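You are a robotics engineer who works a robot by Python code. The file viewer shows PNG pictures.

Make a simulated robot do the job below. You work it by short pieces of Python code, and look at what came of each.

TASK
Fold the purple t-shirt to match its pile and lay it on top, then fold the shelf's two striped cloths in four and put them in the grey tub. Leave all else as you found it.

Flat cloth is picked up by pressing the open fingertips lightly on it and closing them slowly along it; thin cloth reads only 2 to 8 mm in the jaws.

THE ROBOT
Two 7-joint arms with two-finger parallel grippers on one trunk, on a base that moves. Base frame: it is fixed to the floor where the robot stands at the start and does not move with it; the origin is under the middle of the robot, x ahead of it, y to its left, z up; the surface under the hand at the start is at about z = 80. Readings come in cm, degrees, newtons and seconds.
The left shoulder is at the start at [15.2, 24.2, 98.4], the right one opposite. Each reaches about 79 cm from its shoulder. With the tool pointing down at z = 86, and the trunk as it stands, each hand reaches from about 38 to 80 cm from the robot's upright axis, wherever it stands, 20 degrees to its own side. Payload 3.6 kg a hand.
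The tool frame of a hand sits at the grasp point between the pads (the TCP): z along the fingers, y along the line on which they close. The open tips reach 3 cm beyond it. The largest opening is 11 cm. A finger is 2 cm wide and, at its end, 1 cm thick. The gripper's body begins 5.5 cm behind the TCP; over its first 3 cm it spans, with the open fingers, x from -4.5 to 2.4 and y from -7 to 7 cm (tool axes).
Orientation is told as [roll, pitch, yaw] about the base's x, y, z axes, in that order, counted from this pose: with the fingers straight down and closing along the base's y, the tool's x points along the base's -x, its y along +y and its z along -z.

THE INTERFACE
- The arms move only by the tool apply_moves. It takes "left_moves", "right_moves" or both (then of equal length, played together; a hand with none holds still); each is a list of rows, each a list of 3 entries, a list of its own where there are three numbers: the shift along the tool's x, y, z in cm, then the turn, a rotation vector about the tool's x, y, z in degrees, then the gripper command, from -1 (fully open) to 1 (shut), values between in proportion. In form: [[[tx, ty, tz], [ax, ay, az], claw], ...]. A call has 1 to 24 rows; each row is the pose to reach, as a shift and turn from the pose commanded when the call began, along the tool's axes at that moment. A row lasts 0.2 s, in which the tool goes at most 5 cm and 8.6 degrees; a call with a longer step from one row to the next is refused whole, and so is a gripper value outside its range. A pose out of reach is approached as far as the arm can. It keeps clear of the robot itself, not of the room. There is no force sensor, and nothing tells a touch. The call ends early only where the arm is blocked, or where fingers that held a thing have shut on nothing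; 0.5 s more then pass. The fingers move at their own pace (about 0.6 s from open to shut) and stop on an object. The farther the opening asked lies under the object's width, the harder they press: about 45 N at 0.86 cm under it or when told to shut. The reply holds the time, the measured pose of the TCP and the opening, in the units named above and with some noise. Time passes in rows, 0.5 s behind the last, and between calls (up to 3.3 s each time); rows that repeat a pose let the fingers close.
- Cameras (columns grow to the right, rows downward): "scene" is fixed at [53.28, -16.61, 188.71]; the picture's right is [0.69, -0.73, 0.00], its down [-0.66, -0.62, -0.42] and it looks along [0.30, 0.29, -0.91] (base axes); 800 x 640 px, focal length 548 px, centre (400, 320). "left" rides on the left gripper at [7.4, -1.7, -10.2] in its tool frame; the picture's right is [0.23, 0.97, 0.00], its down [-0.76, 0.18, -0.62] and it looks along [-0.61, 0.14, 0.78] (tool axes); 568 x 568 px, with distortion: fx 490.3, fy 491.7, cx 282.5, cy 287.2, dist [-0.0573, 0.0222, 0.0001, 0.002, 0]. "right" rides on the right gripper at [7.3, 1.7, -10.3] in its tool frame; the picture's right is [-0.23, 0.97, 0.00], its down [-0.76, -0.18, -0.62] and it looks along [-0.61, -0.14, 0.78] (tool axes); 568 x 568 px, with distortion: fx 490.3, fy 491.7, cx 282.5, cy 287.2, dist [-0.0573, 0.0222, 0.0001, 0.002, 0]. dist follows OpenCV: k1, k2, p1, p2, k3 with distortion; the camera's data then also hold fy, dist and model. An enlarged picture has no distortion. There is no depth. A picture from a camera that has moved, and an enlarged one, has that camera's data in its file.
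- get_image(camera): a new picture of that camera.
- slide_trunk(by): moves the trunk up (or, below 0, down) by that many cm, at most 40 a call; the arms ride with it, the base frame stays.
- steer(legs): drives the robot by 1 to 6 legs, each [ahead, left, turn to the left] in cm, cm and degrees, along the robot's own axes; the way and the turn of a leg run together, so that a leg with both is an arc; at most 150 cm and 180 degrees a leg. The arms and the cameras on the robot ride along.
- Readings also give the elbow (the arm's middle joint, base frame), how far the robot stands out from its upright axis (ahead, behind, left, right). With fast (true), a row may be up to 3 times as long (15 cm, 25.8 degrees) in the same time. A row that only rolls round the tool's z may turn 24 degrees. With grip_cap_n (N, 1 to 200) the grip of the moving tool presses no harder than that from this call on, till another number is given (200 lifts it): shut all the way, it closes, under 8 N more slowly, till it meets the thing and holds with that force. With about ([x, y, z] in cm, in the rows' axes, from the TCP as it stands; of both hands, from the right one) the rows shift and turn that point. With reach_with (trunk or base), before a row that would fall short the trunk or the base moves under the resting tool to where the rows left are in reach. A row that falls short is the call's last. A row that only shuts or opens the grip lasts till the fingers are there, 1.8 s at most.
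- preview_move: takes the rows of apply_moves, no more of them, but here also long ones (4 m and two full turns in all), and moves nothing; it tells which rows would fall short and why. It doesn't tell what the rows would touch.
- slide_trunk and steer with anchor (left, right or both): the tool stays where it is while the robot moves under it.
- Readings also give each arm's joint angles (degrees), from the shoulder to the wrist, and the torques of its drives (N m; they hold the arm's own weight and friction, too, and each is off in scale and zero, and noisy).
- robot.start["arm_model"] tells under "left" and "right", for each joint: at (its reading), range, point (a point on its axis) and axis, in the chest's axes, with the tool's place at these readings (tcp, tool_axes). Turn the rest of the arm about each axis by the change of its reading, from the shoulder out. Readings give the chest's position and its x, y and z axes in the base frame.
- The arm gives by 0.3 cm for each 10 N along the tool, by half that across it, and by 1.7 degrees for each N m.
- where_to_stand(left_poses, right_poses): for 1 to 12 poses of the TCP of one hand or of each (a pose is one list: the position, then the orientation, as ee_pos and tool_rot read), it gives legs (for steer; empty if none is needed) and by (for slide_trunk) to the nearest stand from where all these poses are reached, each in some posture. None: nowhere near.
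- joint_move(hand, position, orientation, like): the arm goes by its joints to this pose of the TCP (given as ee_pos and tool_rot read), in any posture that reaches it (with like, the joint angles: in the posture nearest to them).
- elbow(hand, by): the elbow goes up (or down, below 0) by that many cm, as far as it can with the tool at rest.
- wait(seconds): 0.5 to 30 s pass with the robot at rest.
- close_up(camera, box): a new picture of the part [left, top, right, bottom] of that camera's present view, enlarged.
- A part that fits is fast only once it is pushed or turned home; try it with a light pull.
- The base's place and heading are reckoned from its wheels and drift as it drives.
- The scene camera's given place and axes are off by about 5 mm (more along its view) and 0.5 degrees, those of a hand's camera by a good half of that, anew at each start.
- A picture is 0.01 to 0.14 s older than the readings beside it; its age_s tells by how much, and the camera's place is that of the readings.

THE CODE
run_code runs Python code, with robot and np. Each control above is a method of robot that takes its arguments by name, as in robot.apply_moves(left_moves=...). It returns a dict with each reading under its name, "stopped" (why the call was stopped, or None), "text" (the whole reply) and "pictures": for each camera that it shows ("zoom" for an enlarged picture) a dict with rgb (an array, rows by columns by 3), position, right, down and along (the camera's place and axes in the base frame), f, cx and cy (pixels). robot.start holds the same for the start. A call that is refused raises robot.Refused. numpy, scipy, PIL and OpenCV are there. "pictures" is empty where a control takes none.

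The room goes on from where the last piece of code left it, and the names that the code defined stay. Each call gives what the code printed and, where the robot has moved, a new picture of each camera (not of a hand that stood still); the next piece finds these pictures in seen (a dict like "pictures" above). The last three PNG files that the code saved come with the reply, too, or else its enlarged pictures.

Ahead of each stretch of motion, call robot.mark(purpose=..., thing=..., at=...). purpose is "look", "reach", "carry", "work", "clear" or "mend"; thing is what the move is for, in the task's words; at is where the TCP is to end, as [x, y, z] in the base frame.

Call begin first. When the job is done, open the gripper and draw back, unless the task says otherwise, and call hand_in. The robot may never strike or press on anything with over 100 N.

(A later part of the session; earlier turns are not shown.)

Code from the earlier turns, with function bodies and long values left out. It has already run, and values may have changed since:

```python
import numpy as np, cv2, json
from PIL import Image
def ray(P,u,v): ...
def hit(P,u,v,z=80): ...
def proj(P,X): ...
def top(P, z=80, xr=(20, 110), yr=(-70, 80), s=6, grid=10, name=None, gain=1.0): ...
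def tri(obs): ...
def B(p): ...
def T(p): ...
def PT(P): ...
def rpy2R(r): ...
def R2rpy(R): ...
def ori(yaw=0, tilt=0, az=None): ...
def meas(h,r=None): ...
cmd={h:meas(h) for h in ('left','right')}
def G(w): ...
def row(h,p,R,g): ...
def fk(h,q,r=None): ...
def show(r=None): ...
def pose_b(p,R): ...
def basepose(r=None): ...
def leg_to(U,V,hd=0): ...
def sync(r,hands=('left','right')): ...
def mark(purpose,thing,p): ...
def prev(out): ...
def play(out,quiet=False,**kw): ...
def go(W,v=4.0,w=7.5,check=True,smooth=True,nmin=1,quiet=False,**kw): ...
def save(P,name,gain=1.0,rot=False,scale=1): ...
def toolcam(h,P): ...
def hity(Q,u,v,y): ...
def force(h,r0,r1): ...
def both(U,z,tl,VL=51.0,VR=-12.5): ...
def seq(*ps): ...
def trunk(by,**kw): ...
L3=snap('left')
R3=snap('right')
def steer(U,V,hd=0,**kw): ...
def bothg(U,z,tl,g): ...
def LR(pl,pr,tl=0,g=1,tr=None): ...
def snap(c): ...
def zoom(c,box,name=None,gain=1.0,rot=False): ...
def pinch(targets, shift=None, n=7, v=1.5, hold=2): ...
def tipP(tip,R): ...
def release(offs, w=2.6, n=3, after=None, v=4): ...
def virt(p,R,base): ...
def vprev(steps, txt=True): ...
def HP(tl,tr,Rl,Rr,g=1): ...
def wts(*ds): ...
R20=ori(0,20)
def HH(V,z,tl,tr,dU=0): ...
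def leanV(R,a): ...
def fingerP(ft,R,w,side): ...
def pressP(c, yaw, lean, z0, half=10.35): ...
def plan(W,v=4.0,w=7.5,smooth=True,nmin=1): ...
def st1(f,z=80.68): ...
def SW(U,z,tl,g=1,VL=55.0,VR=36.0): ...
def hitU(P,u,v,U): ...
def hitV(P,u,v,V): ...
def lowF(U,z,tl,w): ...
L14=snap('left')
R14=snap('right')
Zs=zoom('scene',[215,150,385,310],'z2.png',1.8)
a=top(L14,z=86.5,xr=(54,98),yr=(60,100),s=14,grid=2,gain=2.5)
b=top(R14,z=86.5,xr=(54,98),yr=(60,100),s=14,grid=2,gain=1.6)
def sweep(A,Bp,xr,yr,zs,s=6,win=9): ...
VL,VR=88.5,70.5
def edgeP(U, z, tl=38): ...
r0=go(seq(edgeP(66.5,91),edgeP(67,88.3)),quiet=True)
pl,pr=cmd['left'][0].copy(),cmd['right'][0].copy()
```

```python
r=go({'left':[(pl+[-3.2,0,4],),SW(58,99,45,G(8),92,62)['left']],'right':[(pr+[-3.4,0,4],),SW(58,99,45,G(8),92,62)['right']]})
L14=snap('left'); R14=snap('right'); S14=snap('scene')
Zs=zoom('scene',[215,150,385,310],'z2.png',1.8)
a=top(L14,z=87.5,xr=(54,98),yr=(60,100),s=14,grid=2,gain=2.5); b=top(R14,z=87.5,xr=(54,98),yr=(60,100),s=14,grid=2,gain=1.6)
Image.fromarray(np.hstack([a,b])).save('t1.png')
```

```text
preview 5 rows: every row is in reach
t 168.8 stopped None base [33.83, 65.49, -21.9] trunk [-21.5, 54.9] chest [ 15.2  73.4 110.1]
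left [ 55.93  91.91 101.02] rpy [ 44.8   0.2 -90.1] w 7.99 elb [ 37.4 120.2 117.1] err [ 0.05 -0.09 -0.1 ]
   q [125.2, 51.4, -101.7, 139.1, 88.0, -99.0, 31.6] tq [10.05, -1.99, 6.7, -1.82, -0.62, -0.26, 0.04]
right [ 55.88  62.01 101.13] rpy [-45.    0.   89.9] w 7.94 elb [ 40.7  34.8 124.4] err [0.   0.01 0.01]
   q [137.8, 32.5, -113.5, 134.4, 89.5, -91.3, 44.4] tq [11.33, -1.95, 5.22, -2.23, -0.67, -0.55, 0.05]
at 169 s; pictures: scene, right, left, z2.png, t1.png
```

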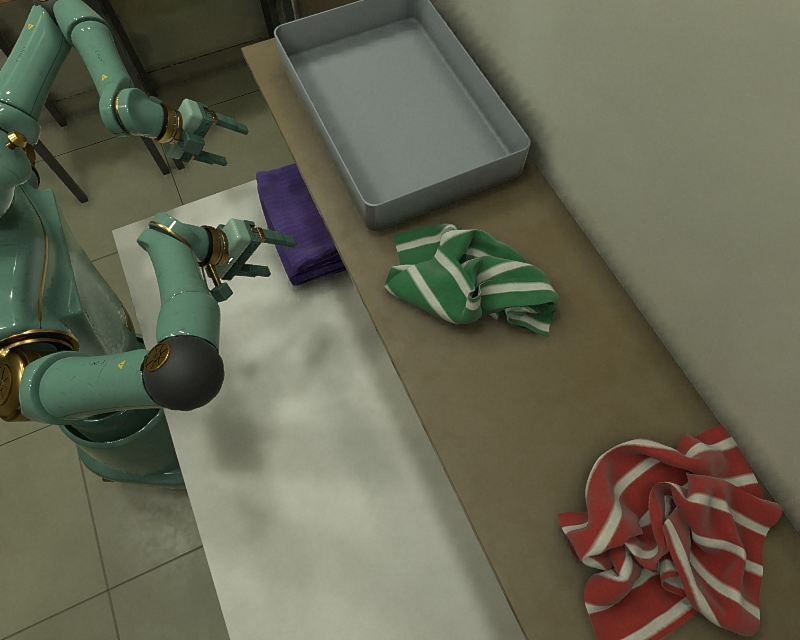

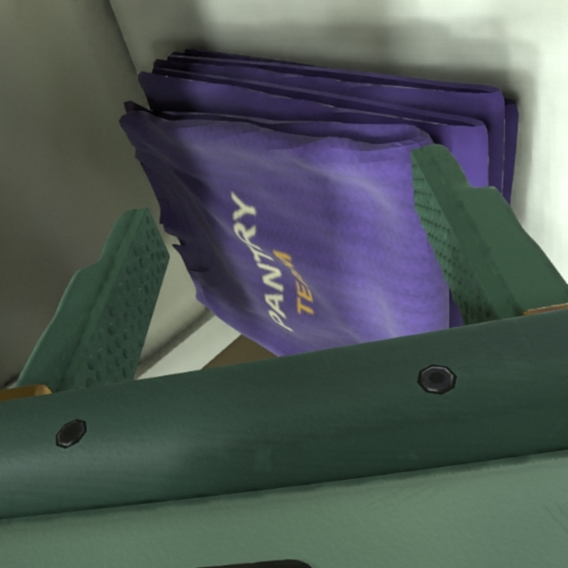

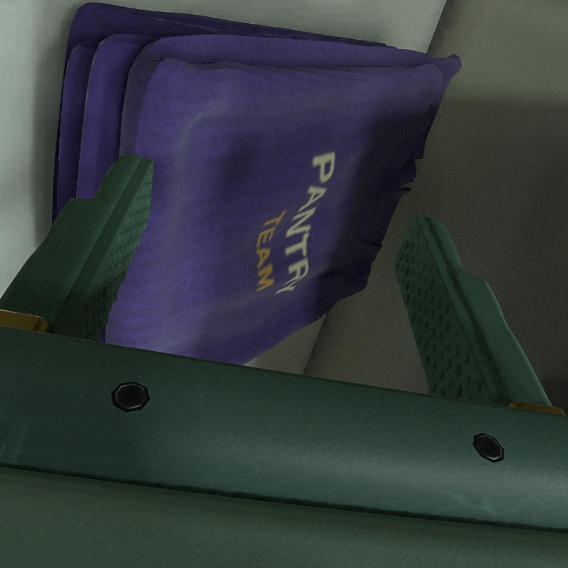

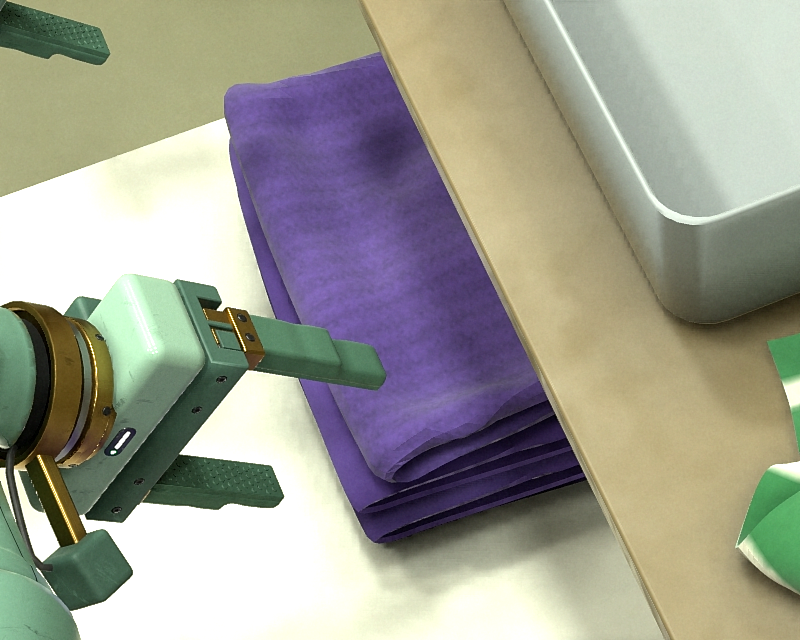

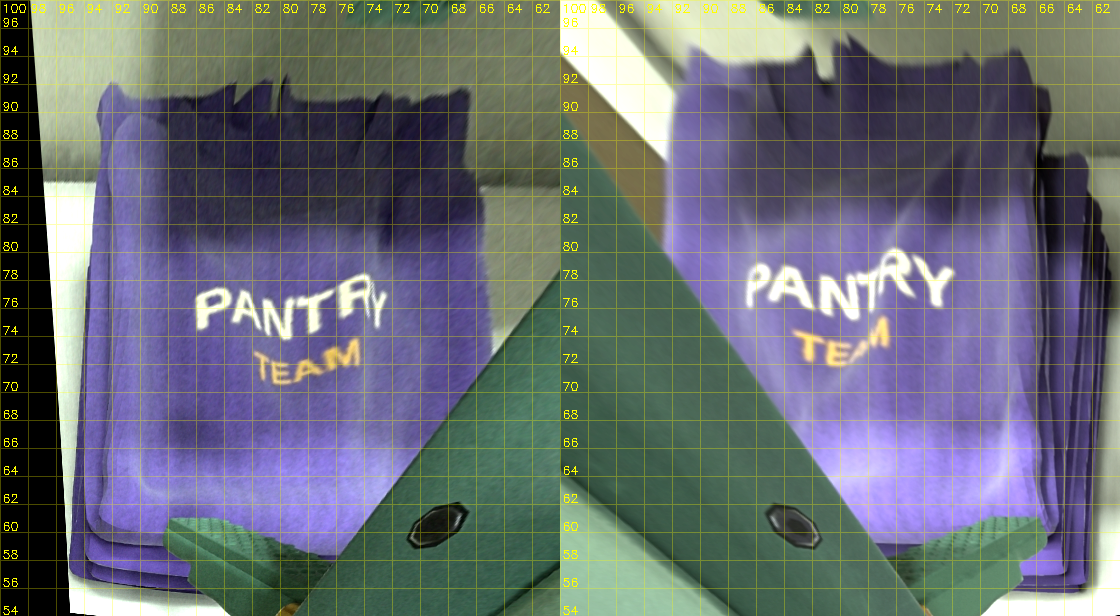

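```python
Zg=zoom('scene',[375,205,570,350],'z1.png',1.6); Zr=zoom('scene',[545,410,795,640],'z2.png',1.6)
top(S14,z=116,xr=(62,104),yr=(-22,102),s=11,grid=5,name='t1.png',gain=1.5)
print('tub rim',[[hit(S14,u,v,z)[:2].round(1).tolist() for u,v in [(368,208),(531,146),(274,28)]] for z in (122,124,126)],'base',[hit(S14,u,v,115.8).round(1) for u,v in [(372,229),(524,172)]])
```

```text
tub rim [[[71.6, 50.9], [99.5, 51.1], [71.7, 93.4]], [[71.1, 49.5], [98.2, 49.7], [71.2, 90.7]], [[70.7, 48.1], [96.9, 48.3], [70.7, 88.1]]] base [array([ 72.1,  51.2, 115.8]), array([ 99.7,  51. , 115.8])]
at 169 s; pictures: z1.png, z2.png, t1.png
```

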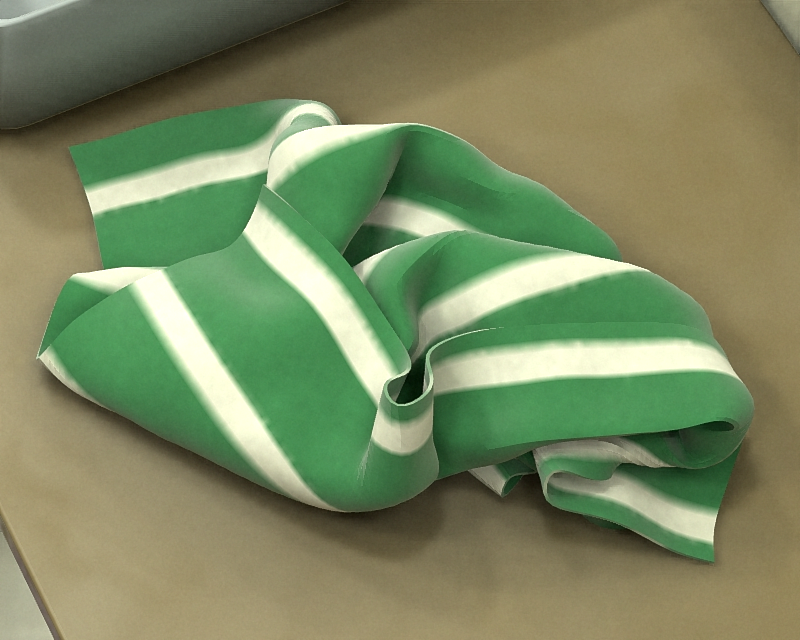

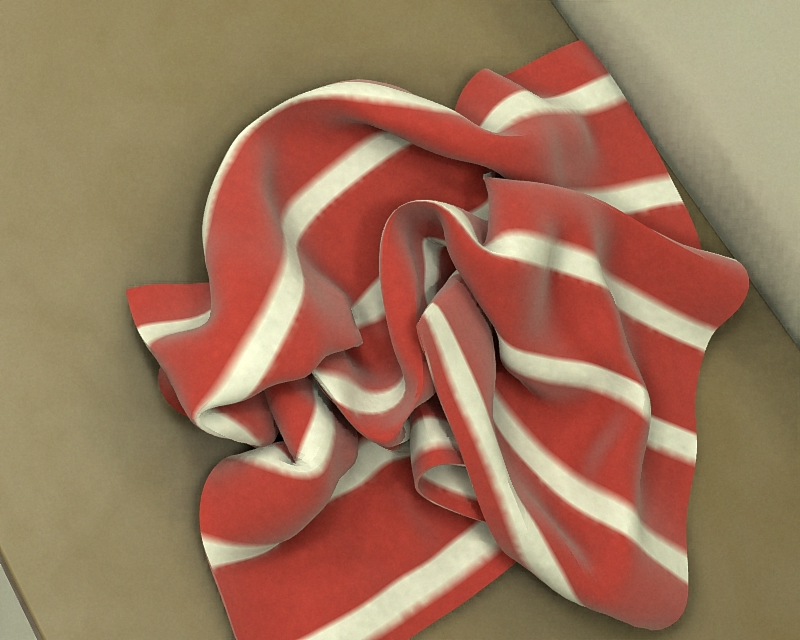

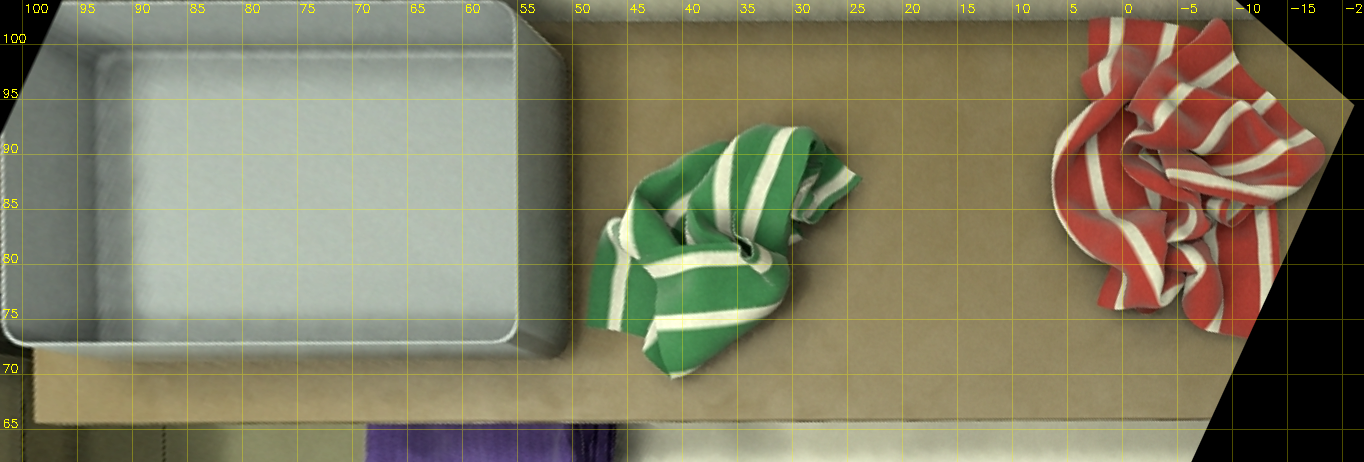

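```python
a=cv2.resize(np.clip(L3['rgb'][0:220,0:160]*2.5,0,255).astype(np.uint8),None,fx=3.5,fy=3.5,interpolation=cv2.INTER_CUBIC)
b=cv2.resize(np.clip(R3['rgb'][0:220,408:568]*1.6,0,255).astype(np.uint8),None,fx=3.5,fy=3.5,interpolation=cv2.INTER_CUBIC)
def drawcyl(im,P,c,r,z,off,sc,col):
    t=np.linspace(0,2*np.pi,80); uv=proj(P,np.stack([c[0]+r*np.cos(t),c[1]+r*np.sin(t),np.full_like(t,z)],-1))
    uv=((uv-off)*sc); m=np.abs(uv).max(1)<5000
    for i in range(79):
        if m[i] and m[i+1]: cv2.line(im,tuple(uv[i].astype(int).tolist()),tuple(uv[i+1].astype(int).tolist()),col,1)
for r_,col in ((8,(255,0,0)),(11,(255,255,0)),(14,(255,0,255))):
    drawcyl(a,L3,(0.07,21.4),r_,79,[0,0],3.5,col); drawcyl(b,R3,(0.07,21.4),r_,79,[408,0],3.5,col)
Image.fromarray(np.hstack([a,b])).save('t1.png')
Za=zoom('scene',[380,212,490,300],'z1.png',1.6); Zb=zoom('scene',[455,255,565,343],'z2.png',1.6)
```

```text
at 169 s; pictures: t1.png, z1.png, z2.png
```

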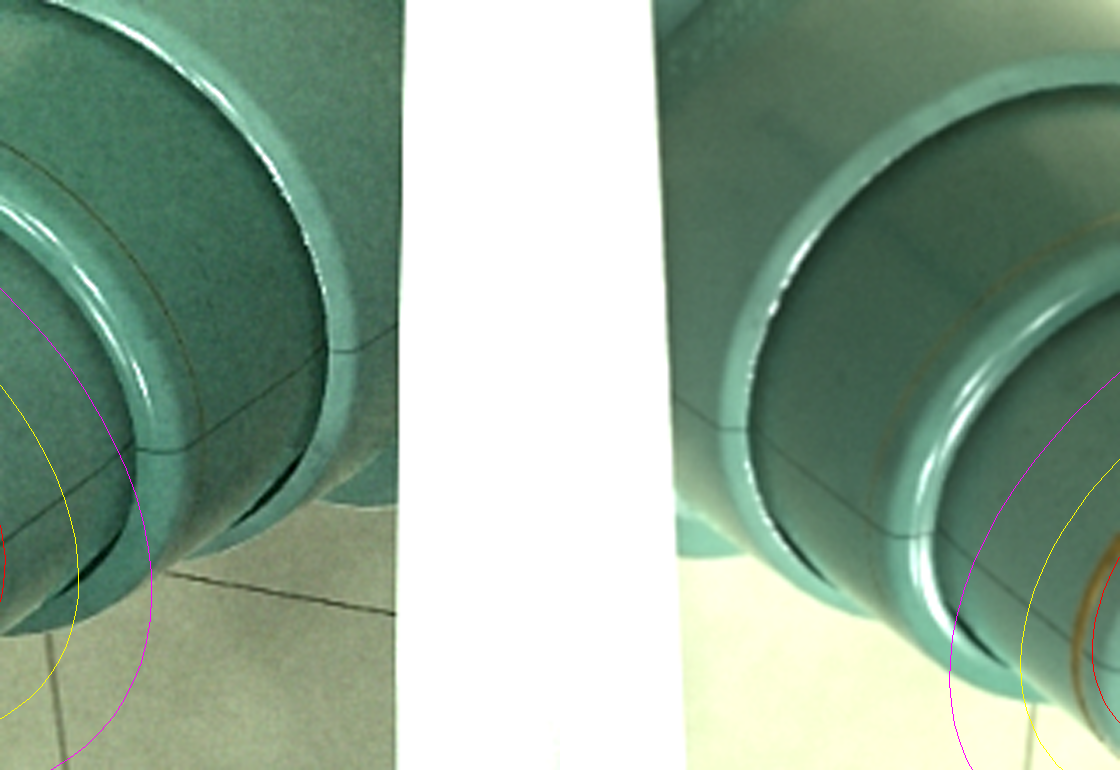

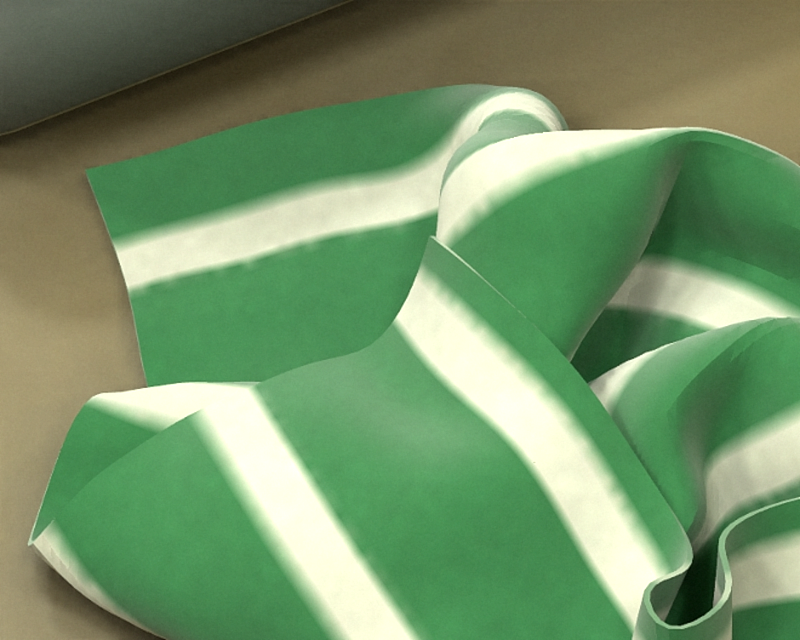

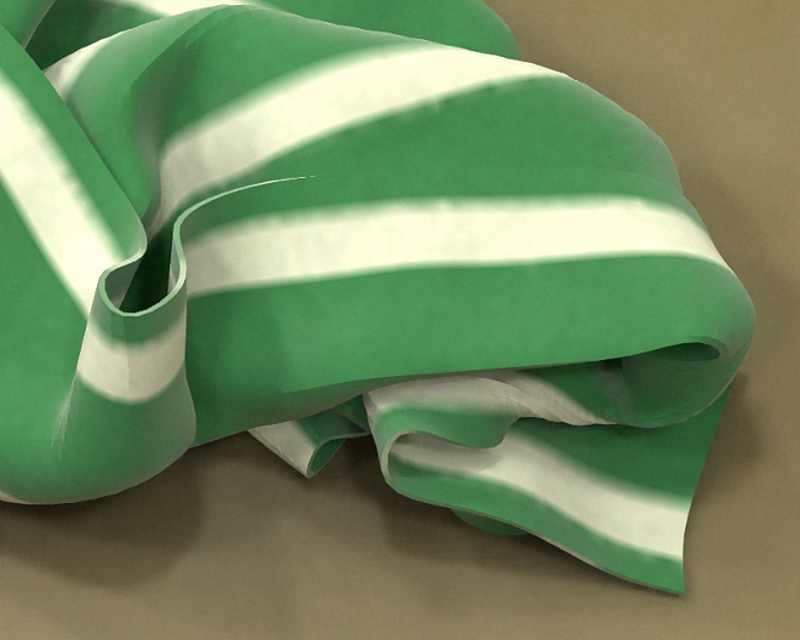

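```python
print([hitV(L3,u/3.5,v/3.5,21.45).round(1)[[0,2]].tolist() for u,v in [(395,325),(357,348),(328,351),(185,445),(136,447),(2,543)]])
print([hitV(R3,408+(u-560)/3.5,v/3.5,21.45).round(1)[[0,2]].tolist() for u,v in [(678,400),(720,427),(750,428),(888,532),(938,533),(1075,643),(1118,670)]])
print(tri([(L3,343/3.5,351/3.5),(R3,408+175/3.5,428/3.5)]),tri([(L3,160/3.5,452/3.5),(R3,408+352/3.5,536/3.5)]))
for z in (116,118,120,122): print(z,[hit(Za,u,v,z)[:2].round(1).tolist() for u,v in [(86,170),(432,237),(146,385),(400,90)]])
```

```text
[[15.2, 45.3], [14.3, 50.0], [13.1, 51.3], [10.9, 66.4], [9.1, 67.7], [8.0, 79.0]]
[[16.9, 44.9], [15.9, 49.9], [14.5, 50.9], [12.3, 66.3], [10.3, 67.4], [9.0, 79.5], [8.4, 82.2]]
(array([14.53009217, 21.46125655, 50.68816975]), [0.7167989401275988, 0.7167989401276016]) (array([10.86484897, 21.44691185, 67.45783248]), [0.6523798955264346, 0.6523798955264386])
116 [[74.4, 48.7], [80.4, 44.1], [73.3, 43.3], [81.5, 47.7]]
118 [[73.9, 47.5], [79.8, 43.0], [72.9, 42.2], [80.8, 46.5]]
120 [[73.4, 46.3], [79.1, 41.9], [72.4, 41.1], [80.1, 45.3]]
122 [[72.8, 45.0], [78.4, 40.8], [71.9, 40.1], [79.3, 44.2]]
at 169 s; pictures: none, as the robot has not moved
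```

```python
mark('reach','green striped cloth',[78,44,124])
r=trunk(23); print(r['chest axes'])
bG=(11,33,0)
R38=ori(0,38); R30=ori(0,30)
vprev([(bG,HP([62,48,130],[62,18,130],R30,R30,0)),(bG,HP([74,44,128],[80,23,125],R30,R38,0)),(bG,HP([80,44,119],[87.5,25,116.5],R30,R38,0))])
```

```text
t 172.4 stopped None base [33.83, 65.49, -21.9] trunk [-44.5, 31.9] chest [  8.6  73.5 133.2]
left [ 56.05  91.94 123.98] rpy [ 45.2   0.1 -90.1] w 7.99 elb [ 32.9 119.2 136. ] err [0. 0. 0.]
   q [100.0, 48.9, -89.5, 125.4, 83.3, -98.4, 18.9] tq [12.2, -0.06, 7.73, -0.76, -0.51, -0.26, 0.04]
right [ 56.04  61.98 123.94] rpy [-44.9  -0.3  89.9] w 7.94 elb [ 36.1  34.3 143.5] err [0. 0. 0.]
   q [116.8, 33.6, -108.0, 121.0, 85.2, -89.5, 31.2] tq [14.02, -0.95, 6.36, -1.51, -0.58, -0.48, 0.0]
[[0.9267, -0.3725, -0.0499], [0.3729, 0.9279, 0.0], [0.0463, -0.0186, 0.9988]]
    right hand would fall short: row 3 (row 3: the arm is stretched; short by 1.5 cm and 0.0 degrees; the last pose is in reach with the trunk moved by -10.0 cm; with reach_with the robot looks for a place from which the rows are in reach)
at 172 s; pictures: scene, right, left
```

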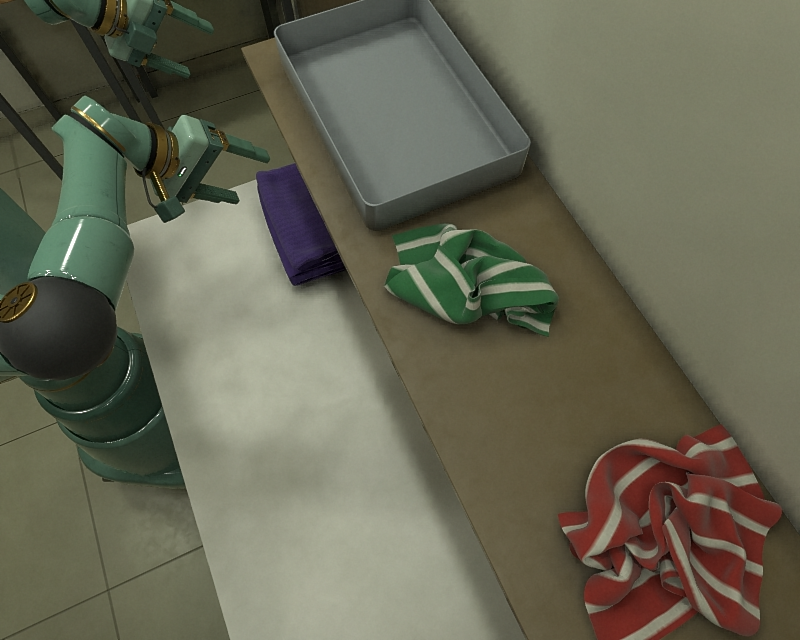

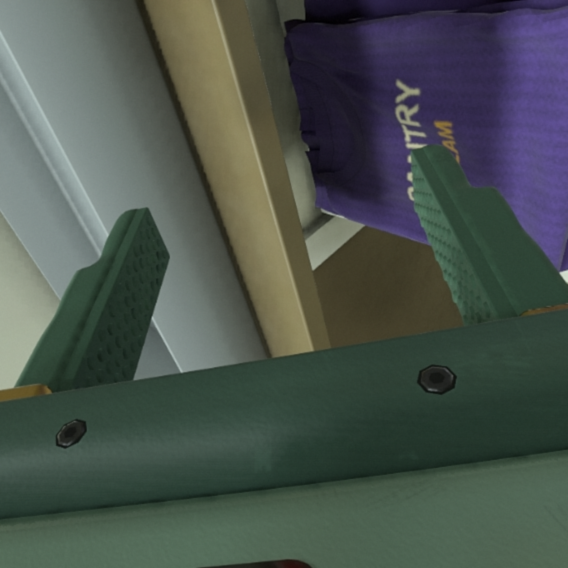

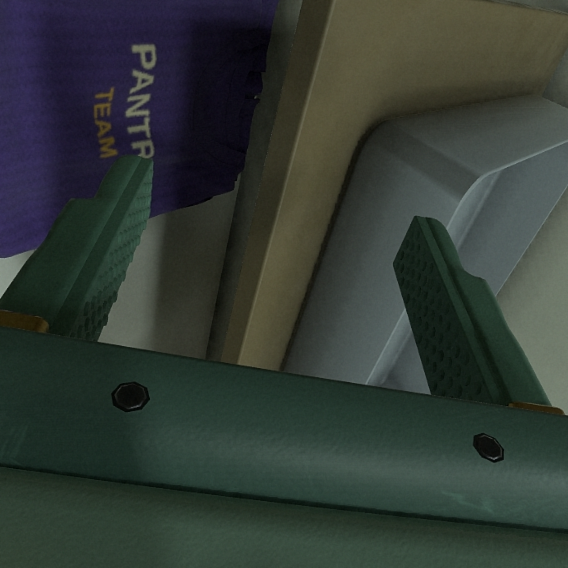

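```python
L15=snap('left'); R15=snap('right'); S15=snap('scene')
for z in (121,122,123,124): print(z,[hit(L15,u,v,z)[:2].round(1).tolist() for u,v in [(452,228),(368,383),(566,140)]],[hit(R15,u,v,z)[:2].round(1).tolist() for u,v in [(3,55),(104,250)]],[hit(S15,u,v,z)[:2].round(1).tolist() for u,v in [(320,121),(450,178),(320,10)]])
print('shelf edge',[hitU(L15,u,v,66).round(1) for u,v in [(335,3),(242,362)]],[hitU(R15,u,v,66).round(1) for u,v in [(215,3),(312,348)]])
bG=(12,33,0)
d=HP([66,46,129],[66,22,129],R20,R20,G(4))
W={h:[(*virt(d[h][0],d[h][1],bG),G(4))] for h in d}
r=go(W,w=12,fast=True,quiet=True)
l1=[float(x) for x in leg_to(8,33,0)]
r=robot.steer(legs=[l1,[4,0,0]]); sync(r); show(); print(basepose())
```

```text
121 [[77.6, 85.4], [76.7, 70.0], [95.6, 89.4]] [[80.6, 57.3], [81.7, 71.6]] [[71.5, 70.7], [85.6, 51.5], [81.2, 95.8]]
122 [[74.3, 86.9], [73.5, 73.2], [90.3, 90.5]] [[76.9, 57.0], [77.9, 69.7]] [[71.3, 69.7], [85.1, 50.8], [80.8, 94.4]]
123 [[71.0, 88.5], [70.3, 76.5], [85.0, 91.7]] [[73.2, 56.7], [74.0, 67.8]] [[71.0, 68.7], [84.7, 50.1], [80.5, 93.1]]
124 [[67.7, 90.1], [67.1, 79.7], [79.8, 92.8]] [[69.5, 56.4], [70.2, 65.9]] [[70.8, 67.7], [84.2, 49.4], [80.1, 91.7]]
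shelf edge [array([ 66. ,  96.9, 115.7]), array([ 66. ,  74.3, 115.7])] [array([ 66. ,  57.1, 116.2]), array([ 66. ,  77.8, 116.2])]
preview 8 rows: every row is in reach
t 179.1 stopped None base [24.0, 26.52, -21.9] trunk [-44.5, 31.8] chest [ 13.9  33.3 133.2]
left [ 65.07  46.4  131.84] rpy [ -0.  -20.    0.3] w 3.98 elb [ 42.   69.7 145. ] err [0. 0. 0.]
   q [117.6, 28.2, -95.1, 88.2, 127.8, -105.9, 93.4] tq [14.31, -0.13, 7.51, -2.59, -0.17, -0.02, 0.04]
right [ 65.12  22.33 131.89] rpy [ -0.4 -20.    0.6] w 4.05 elb [ 40.9  -0.6 149.2] err [0. 0. 0.]
   q [127.3, 23.3, -109.2, 86.8, 132.0, -93.1, 87.1] tq [15.22, -0.57, 5.92, -3.36, -0.23, -0.17, 0.04]
(np.float64(12.317845652212911), np.float64(33.57947406509309), np.float64(0.10000000000000142))
at 179 s; pictures: scene, right, left
```

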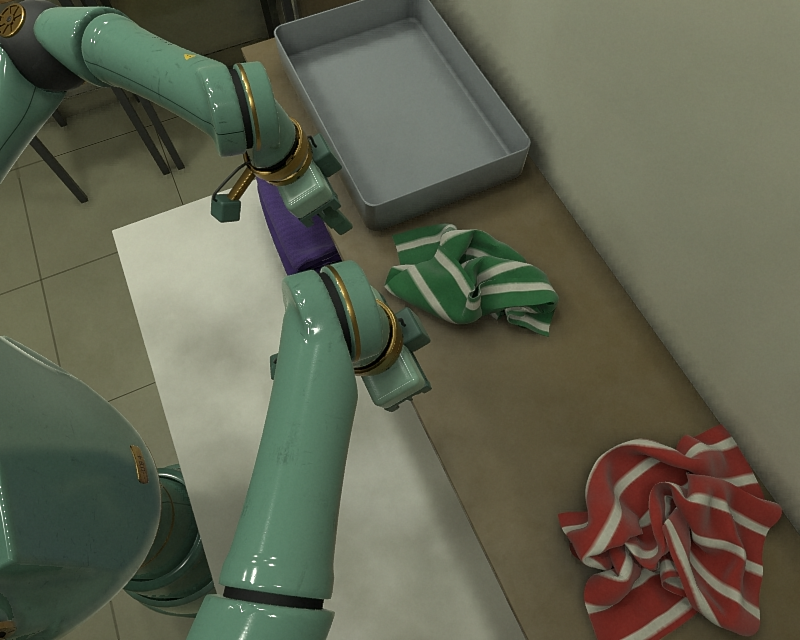

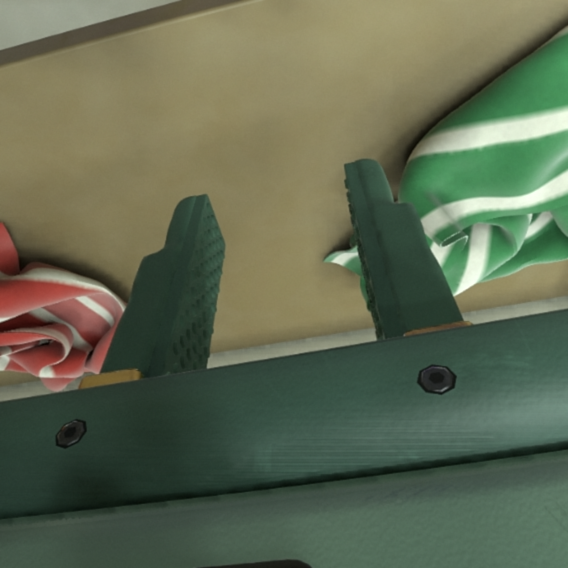

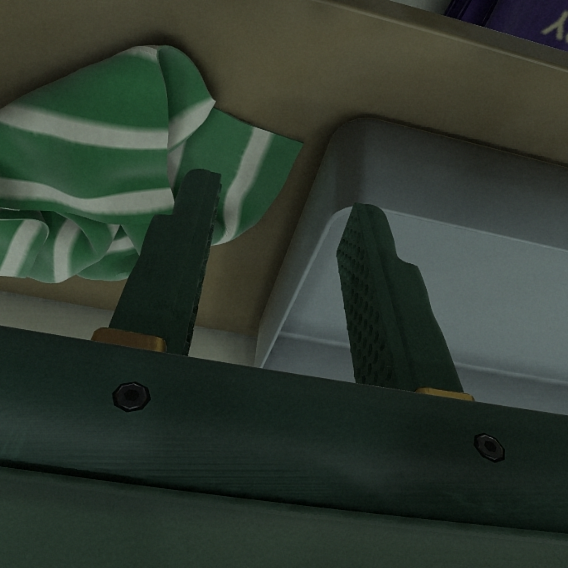

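```python
L16=snap('left'); R16=snap('right'); S16=snap('scene')
Zl=zoom('left',[0,30,320,310],'z1.png',2.2); Zr=zoom('right',[310,90,568,320],'z2.png',1.2)
print('A',hit(L16,304,143,116.1).round(2),hit(Za,86,170,116.1).round(2))
print('B',hit(R16,324,261,116.1).round(2),hit(Zb,683,594,116.1).round(2))
print('C',tri([(L16,173,214),(Za,432,237)]))
print('red E',hit(R16,3,223,116.1))
```

```text
A [ 74.27  48.55 116.1 ] [ 74.37  48.62 116.1 ]
B [ 88.57  22.11 116.1 ] [ 87.83  23.51 116.1 ]
C (array([ 78.94233028,  41.70188506, 119.90792354]), [0.23716962602029135, 0.23716962602027666])
red E [ 76.8031935    0.78148719 116.1       ]
at 179 s; pictures: z1.png, z2.png
```

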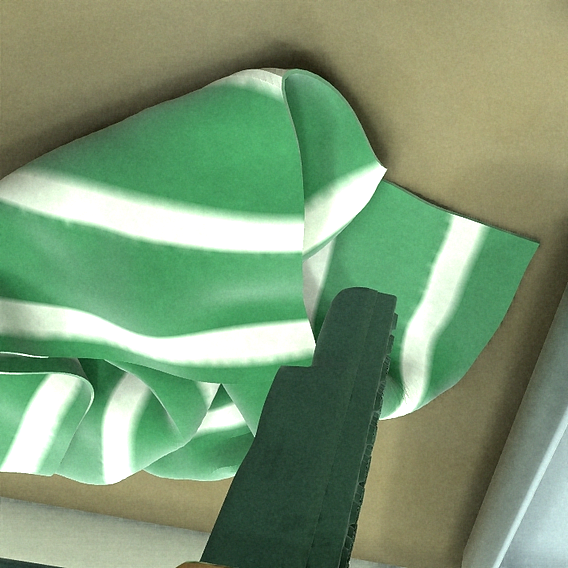

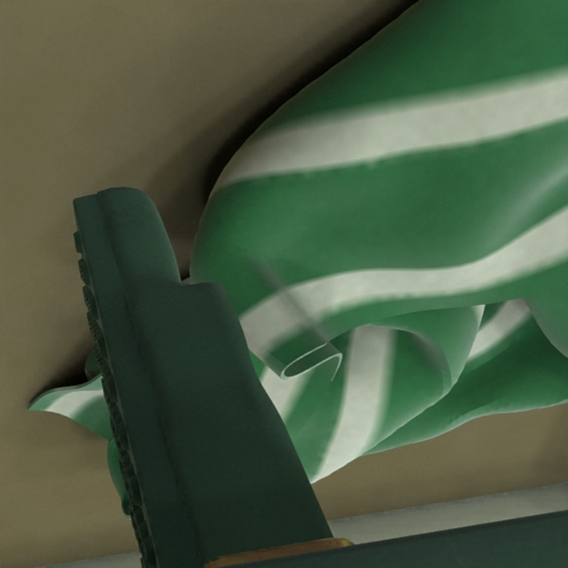

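```python
RC=ori(0,25); RB=ori(15,39)
b=basepose()
vprev([(b,HP([78.5,40.5,118.3],[87.6,25.2,116.5],RC,RB,0))])
mark('reach','green striped cloth',tipP([78.5,40.5,118.3],RC))
r=go(seq(HP([76,40.7,124.5],[84.5,24.3,121],RC,RB,G(4))))
L17=snap('left'); R17=snap('right')
```

```text
every row is in reach
preview 5 rows: every row is in reach
t 180.6 stopped None base [24.01, 26.52, -21.9] trunk [-44.5, 31.8] chest [ 13.9  33.3 133.1]
left [ 74.72  40.69 127.16] rpy [  0.1 -24.8  -0. ] w 3.98 elb [ 46.   60.6 140.6] err [-0.02 -0.01 -0.06]
   q [107.1, 11.0, -93.1, 60.6, 112.6, -96.5, 79.6] tq [16.92, 0.62, 6.44, -1.3, -0.29, 0.08, 0.07]
right [ 82.61  23.79 123.34] rpy [  0.2 -38.8  14.9] w 4.05 elb [ 46.6   5.1 137.8] err [-0.06 -0.02  0.01]
   q [102.7, 12.7, -100.5, 51.6, 102.4, -63.5, 46.1] tq [19.97, -0.24, 5.01, -1.42, -0.27, 0.24, 0.07]
at 181 s; pictures: scene, right, left
```

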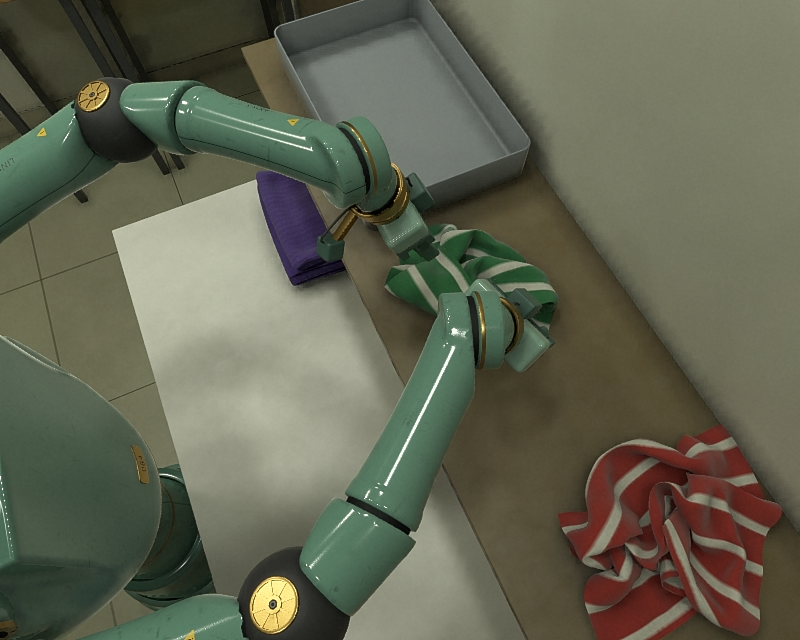

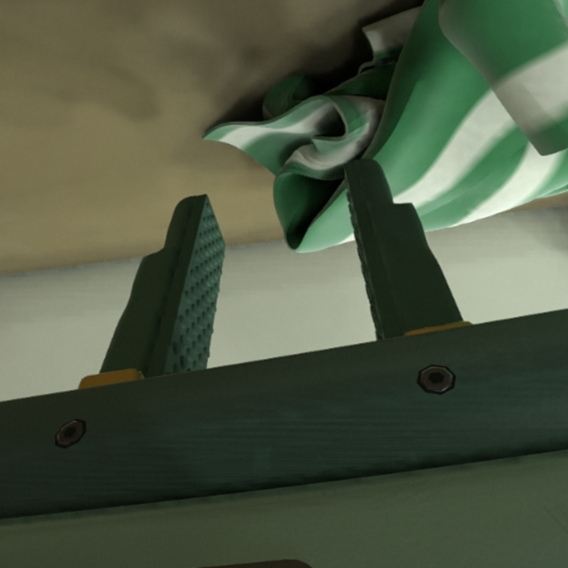

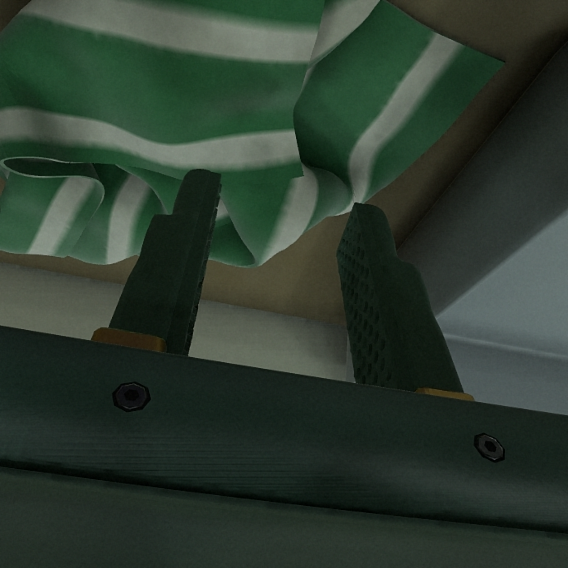

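```python
print('C',tri([(L17,303,178),(Za,432,237)]),tri([(L17,303,178),(L16,173,214)]))
print('C stripe1 inner',tri([(L17,295,130),(Za,394,318)]),'stripe2',tri([(L17,311,58),(Za,258,384)]))
print('B',tri([(R17,203,138),(R16,324,261)]),tri([(R17,203,138),(Zb,683,594)]),hit(R17,203,138,116.2))
print('B side',tri([(R17,243,148),(Zb,690,500)]),'edge top',tri([(R17,325,95),(Zb,384,470)]))
print('bump',hit(R17,275,85,116.3),hit(Zb,490,530,116.3))
Zr=zoom('right',[190,40,410,260],'z2.png',1.4)
```

```text
C (array([ 79.03414091,  41.82164994, 120.14658121]), [0.01902786897955754, 0.01902786897959118]) (array([ 78.19769722,  41.67311107, 120.56656968]), [0.23439421328273558, 0.23439421328275542])
C stripe1 inner (array([ 77.92613936,  41.12428456, 118.75500289]), [0.014831419090519068, 0.014831419090512313]) stripe2 (array([ 74.77748964,  40.97326443, 118.4445038 ]), [0.0826579402060128, 0.0826579402059831])
B (array([ 90.79146176,  22.01939496, 114.55234744]), [0.04575801203315397, 0.045758012033180535]) (array([ 87.22570453,  22.66910655, 116.96642092]), [0.6127723980362068, 0.612772398036204]) [ 88.02089851  22.09449232 116.2       ]
B side (array([ 88.52283375,  24.31009234, 116.78940116]), [0.6815673609734895, 0.6815673609734743]) edge top (array([ 82.84424425,  26.70311523, 118.44604837]), [0.8186251685782544, 0.8186251685782383])
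bump [ 84.87726926  24.80264268 116.3       ] [ 84.97499762  26.24148054 116.3       ]
at 181 s; pictures: z2.png
```

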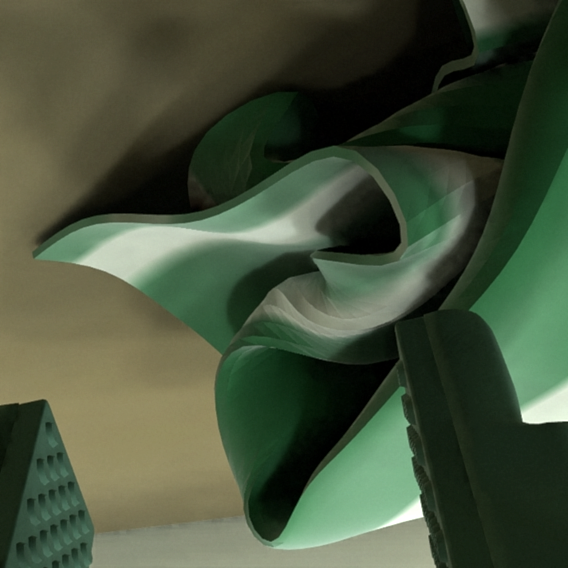

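```python
def lowP(c,R):
    # TCP for the lowest edge of the fingertips at c
    x=R[:,0]*(-np.sign(R[2,0]) if abs(R[2,0])>0.02 else 0)
    return np.asarray(c,float)-0.95*x-3*R[:,2]
RC=ori(0,22)
pC=tipP([78.4,40.6,117.9],RC); pB=lowP([87.7,23.3,115.85],RB)
r0=go({'left':[(pC+[-0.6,0,3],RC,G(3.6))],'right':[(pB+[-1,-0.3,2],RB,G(3.4))]},quiet=True)
r=go({'left':[(pC,RC)],'right':[(pB,RB)]},v=1.2)
print(force('left',r0,r),force('right',r0,r))
```

```text
preview 2 rows: every row is in reach
preview 3 rows: every row is in reach
t 183.7 stopped None base [24.01, 26.52, -21.9] trunk [-44.5, 31.8] chest [ 13.8  33.3 133.1]
left [ 77.24  40.6  120.74] rpy [ -0.2 -22.2  -0. ] w 3.67 elb [ 46.9  57.9 136.5] err [-0.03  0.    0.06]
   q [99.5, 6.0, -92.6, 48.4, 108.3, -91.3, 70.8] tq [17.19, -0.02, 6.07, -0.75, -0.18, 0.19, 0.03]
right [ 86.48  23.03 119.13] rpy [  0.2 -39.3  15.1] w 3.34 elb [ 47.   12.  133.7] err [-0.11  0.03  0.35]
   q [94.3, 0.2, -94.1, 21.6, 105.3, -59.5, 24.1] tq [15.89, -1.21, 1.55, -0.32, -0.09, -0.17, -0.01]
(array([-1.7,  1.6,  1.6]), 1.1) (array([-2.5, -1. ,  7.2]), 6.5)
at 184 s; pictures: scene, right, left
```

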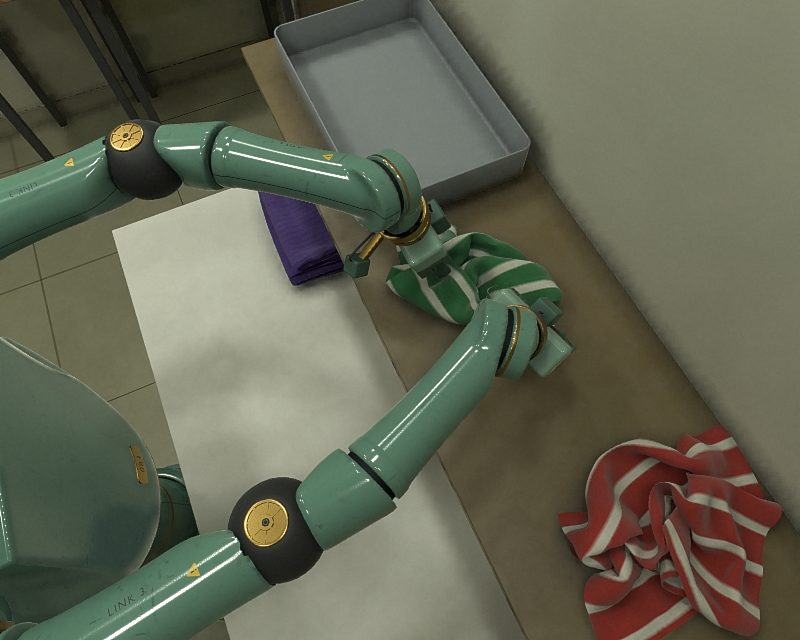

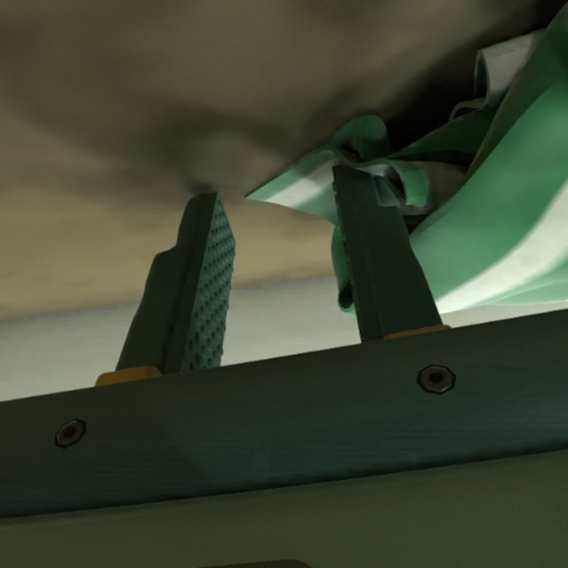

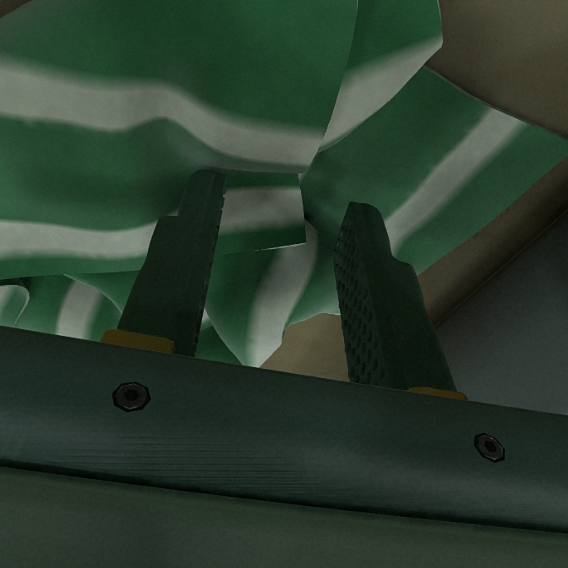

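```python
RC2=leanV(RC,-9); pC2=tipP([78.5,40.3,117.5],RC2)
mark('reach','green striped cloth',pC2)
r=pinch({'left':(pC2,RC2),'right':(pB,RB)},shift={'left':[0,-0.6,0.1],'right':[-0.15,0.6,0]},n=7)
```

```text
preview 13 rows: every row is in reach
t 188.5 stopped None base [24.01, 26.52, -21.9] trunk [-44.5, 31.8] chest [ 13.8  33.3 133.1]
left [ 77.4   40.11 120.38] rpy [ -9.7 -22.    3.5] w 0.18 elb [ 46.9  59.8 135.6] err [ 0.03 -0.03  0.03]
   q [97.3, 9.6, -89.0, 51.4, 108.4, -85.4, 69.4] tq [17.64, 0.01, 6.28, -0.45, -0.04, 0.22, 0.06]
right [ 86.42  23.57 119.15] rpy [ -0.  -39.2  14.9] w 0.13 elb [ 47.   12.5 133.7] err [-0.02 -0.03  0.37]
   q [94.4, -0.8, -94.0, 20.8, 104.9, -59.8, 24.8] tq [15.43, -1.75, 1.68, 0.03, 0.19, -0.28, 0.05]
at 189 s; pictures: scene, right, left
```

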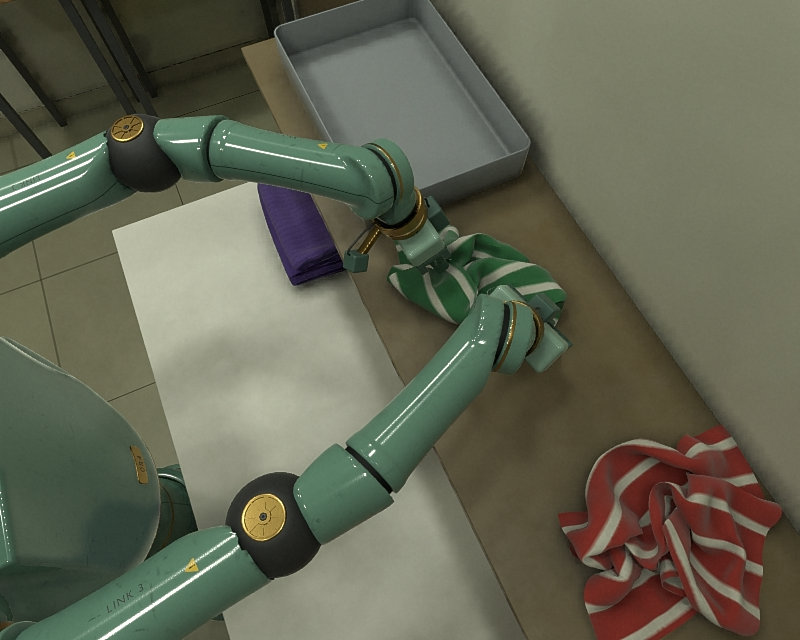

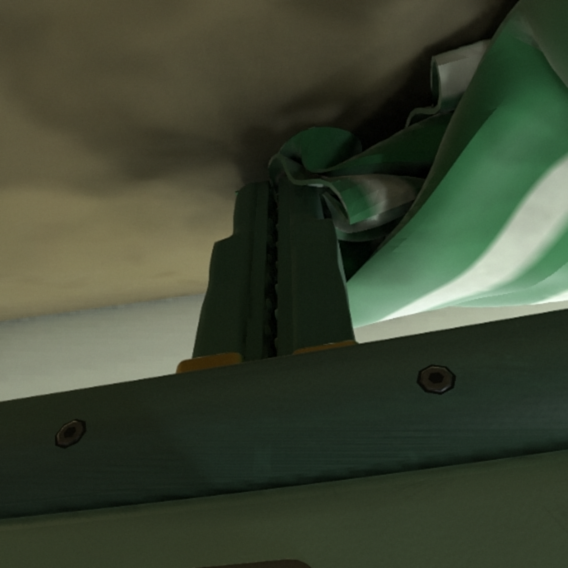

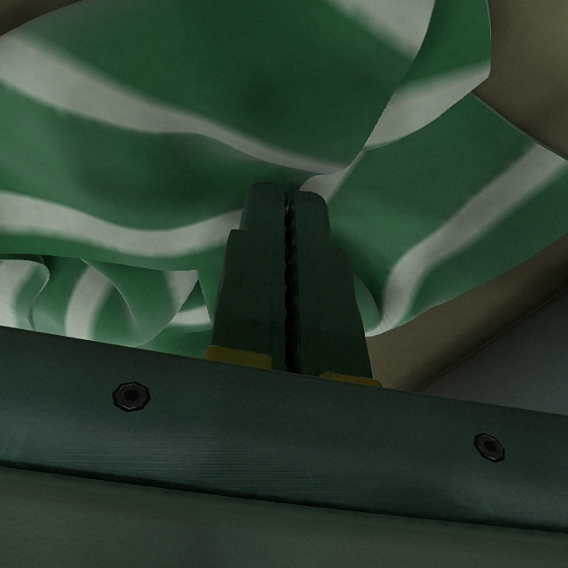

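```python
mark('carry','green striped cloth',[52,46,140])
r=go(seq(HP([77.5,40.5,122],[85.5,23,121],RC,RB),HP([70,44,134],[72,20,134],ori(0,30),ori(8,33))),v=3)
```

```text
preview 9 rows: every row is in reach
t 191.5 stopped None base [24.01, 26.52, -21.9] trunk [-44.5, 31.8] chest [ 13.9  33.3 133.1]
left [ 68.41  43.96 136.64] rpy [  0.1 -30.   -0.2] w 0.18 elb [ 42.6  66.9 146.1] err [-0.09 -0.04  0.04]
   q [119.0, 22.8, -91.8, 81.1, 119.8, -104.2, 91.0] tq [14.71, 0.11, 7.16, -2.79, -0.31, -0.08, 0.01]
right [ 70.21  19.84 136.59] rpy [ -0.1 -33.    8.2] w 0.13 elb [ 40.7  -2.9 147.8] err [-0.17  0.06  0.07]
   q [124.8, 27.7, -102.5, 82.3, 119.3, -87.6, 72.7] tq [16.08, -1.97, 6.17, -2.63, -0.39, -0.03, 0.09]
at 192 s; pictures: scene, right, left
```

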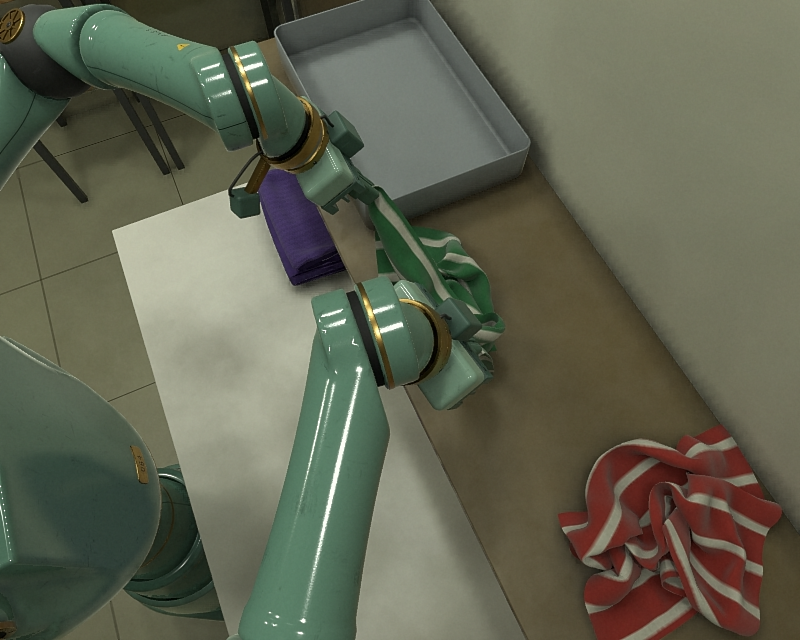

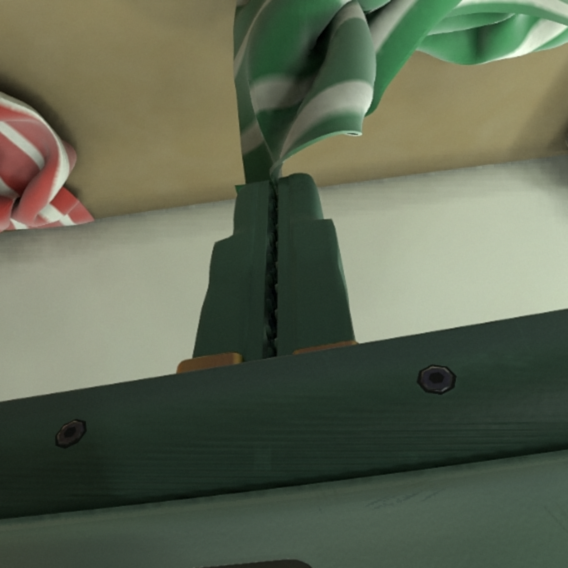

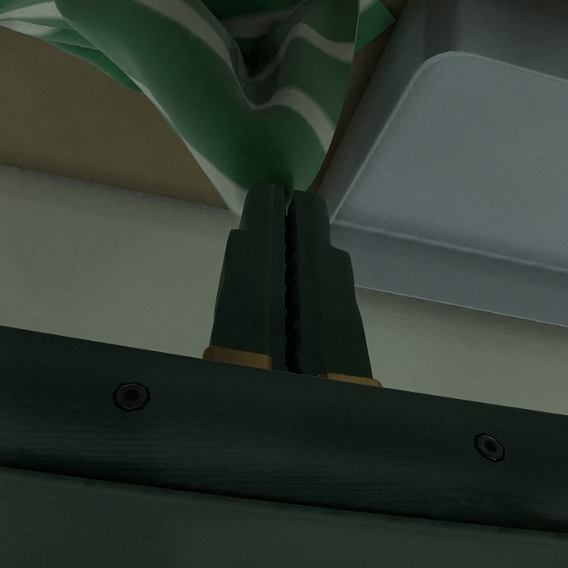

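```python
mark('carry','green striped cloth',[33,47,140])
r=go(seq(HP([63,47,138],[63,16,138],ori(0,35),ori(0,35))),v=3,quiet=True)
r=steer(-18,31,0)
Zs=zoom('scene',[40,180,400,640],'z1.png',1.5)
```

```text
preview 4 rows: every row is in reach
leg [-30.33, -2.56, -0.1] base [-18.06  31.14   0.1 ]
t 195.9 stopped None base [-5.08, 35.64, -21.9] trunk [-44.5, 31.8] chest [-16.4  30.8 133.2]
left [ 30.95  44.49 140.53] rpy [  0.1 -34.9  -0.3] w 0.18 elb [  8.2  69.9 148.9] err [0. 0. 0.]
   q [128.0, 33.6, -91.9, 100.8, 123.9, -106.9, 100.8] tq [12.39, -0.78, 6.78, -3.23, -0.54, -0.11, 0.06]
right [ 30.85  13.62 140.56] rpy [ -0.1 -34.9   0.3] w 0.11 elb [  4.4 -10.3 151.6] err [0. 0. 0.]
   q [139.5, 38.0, -106.9, 103.1, 125.3, -94.2, 91.1] tq [12.26, -2.69, 5.62, -3.52, -0.55, -0.1, 0.11]
at 197 s; pictures: scene, right, left, z1.png
```

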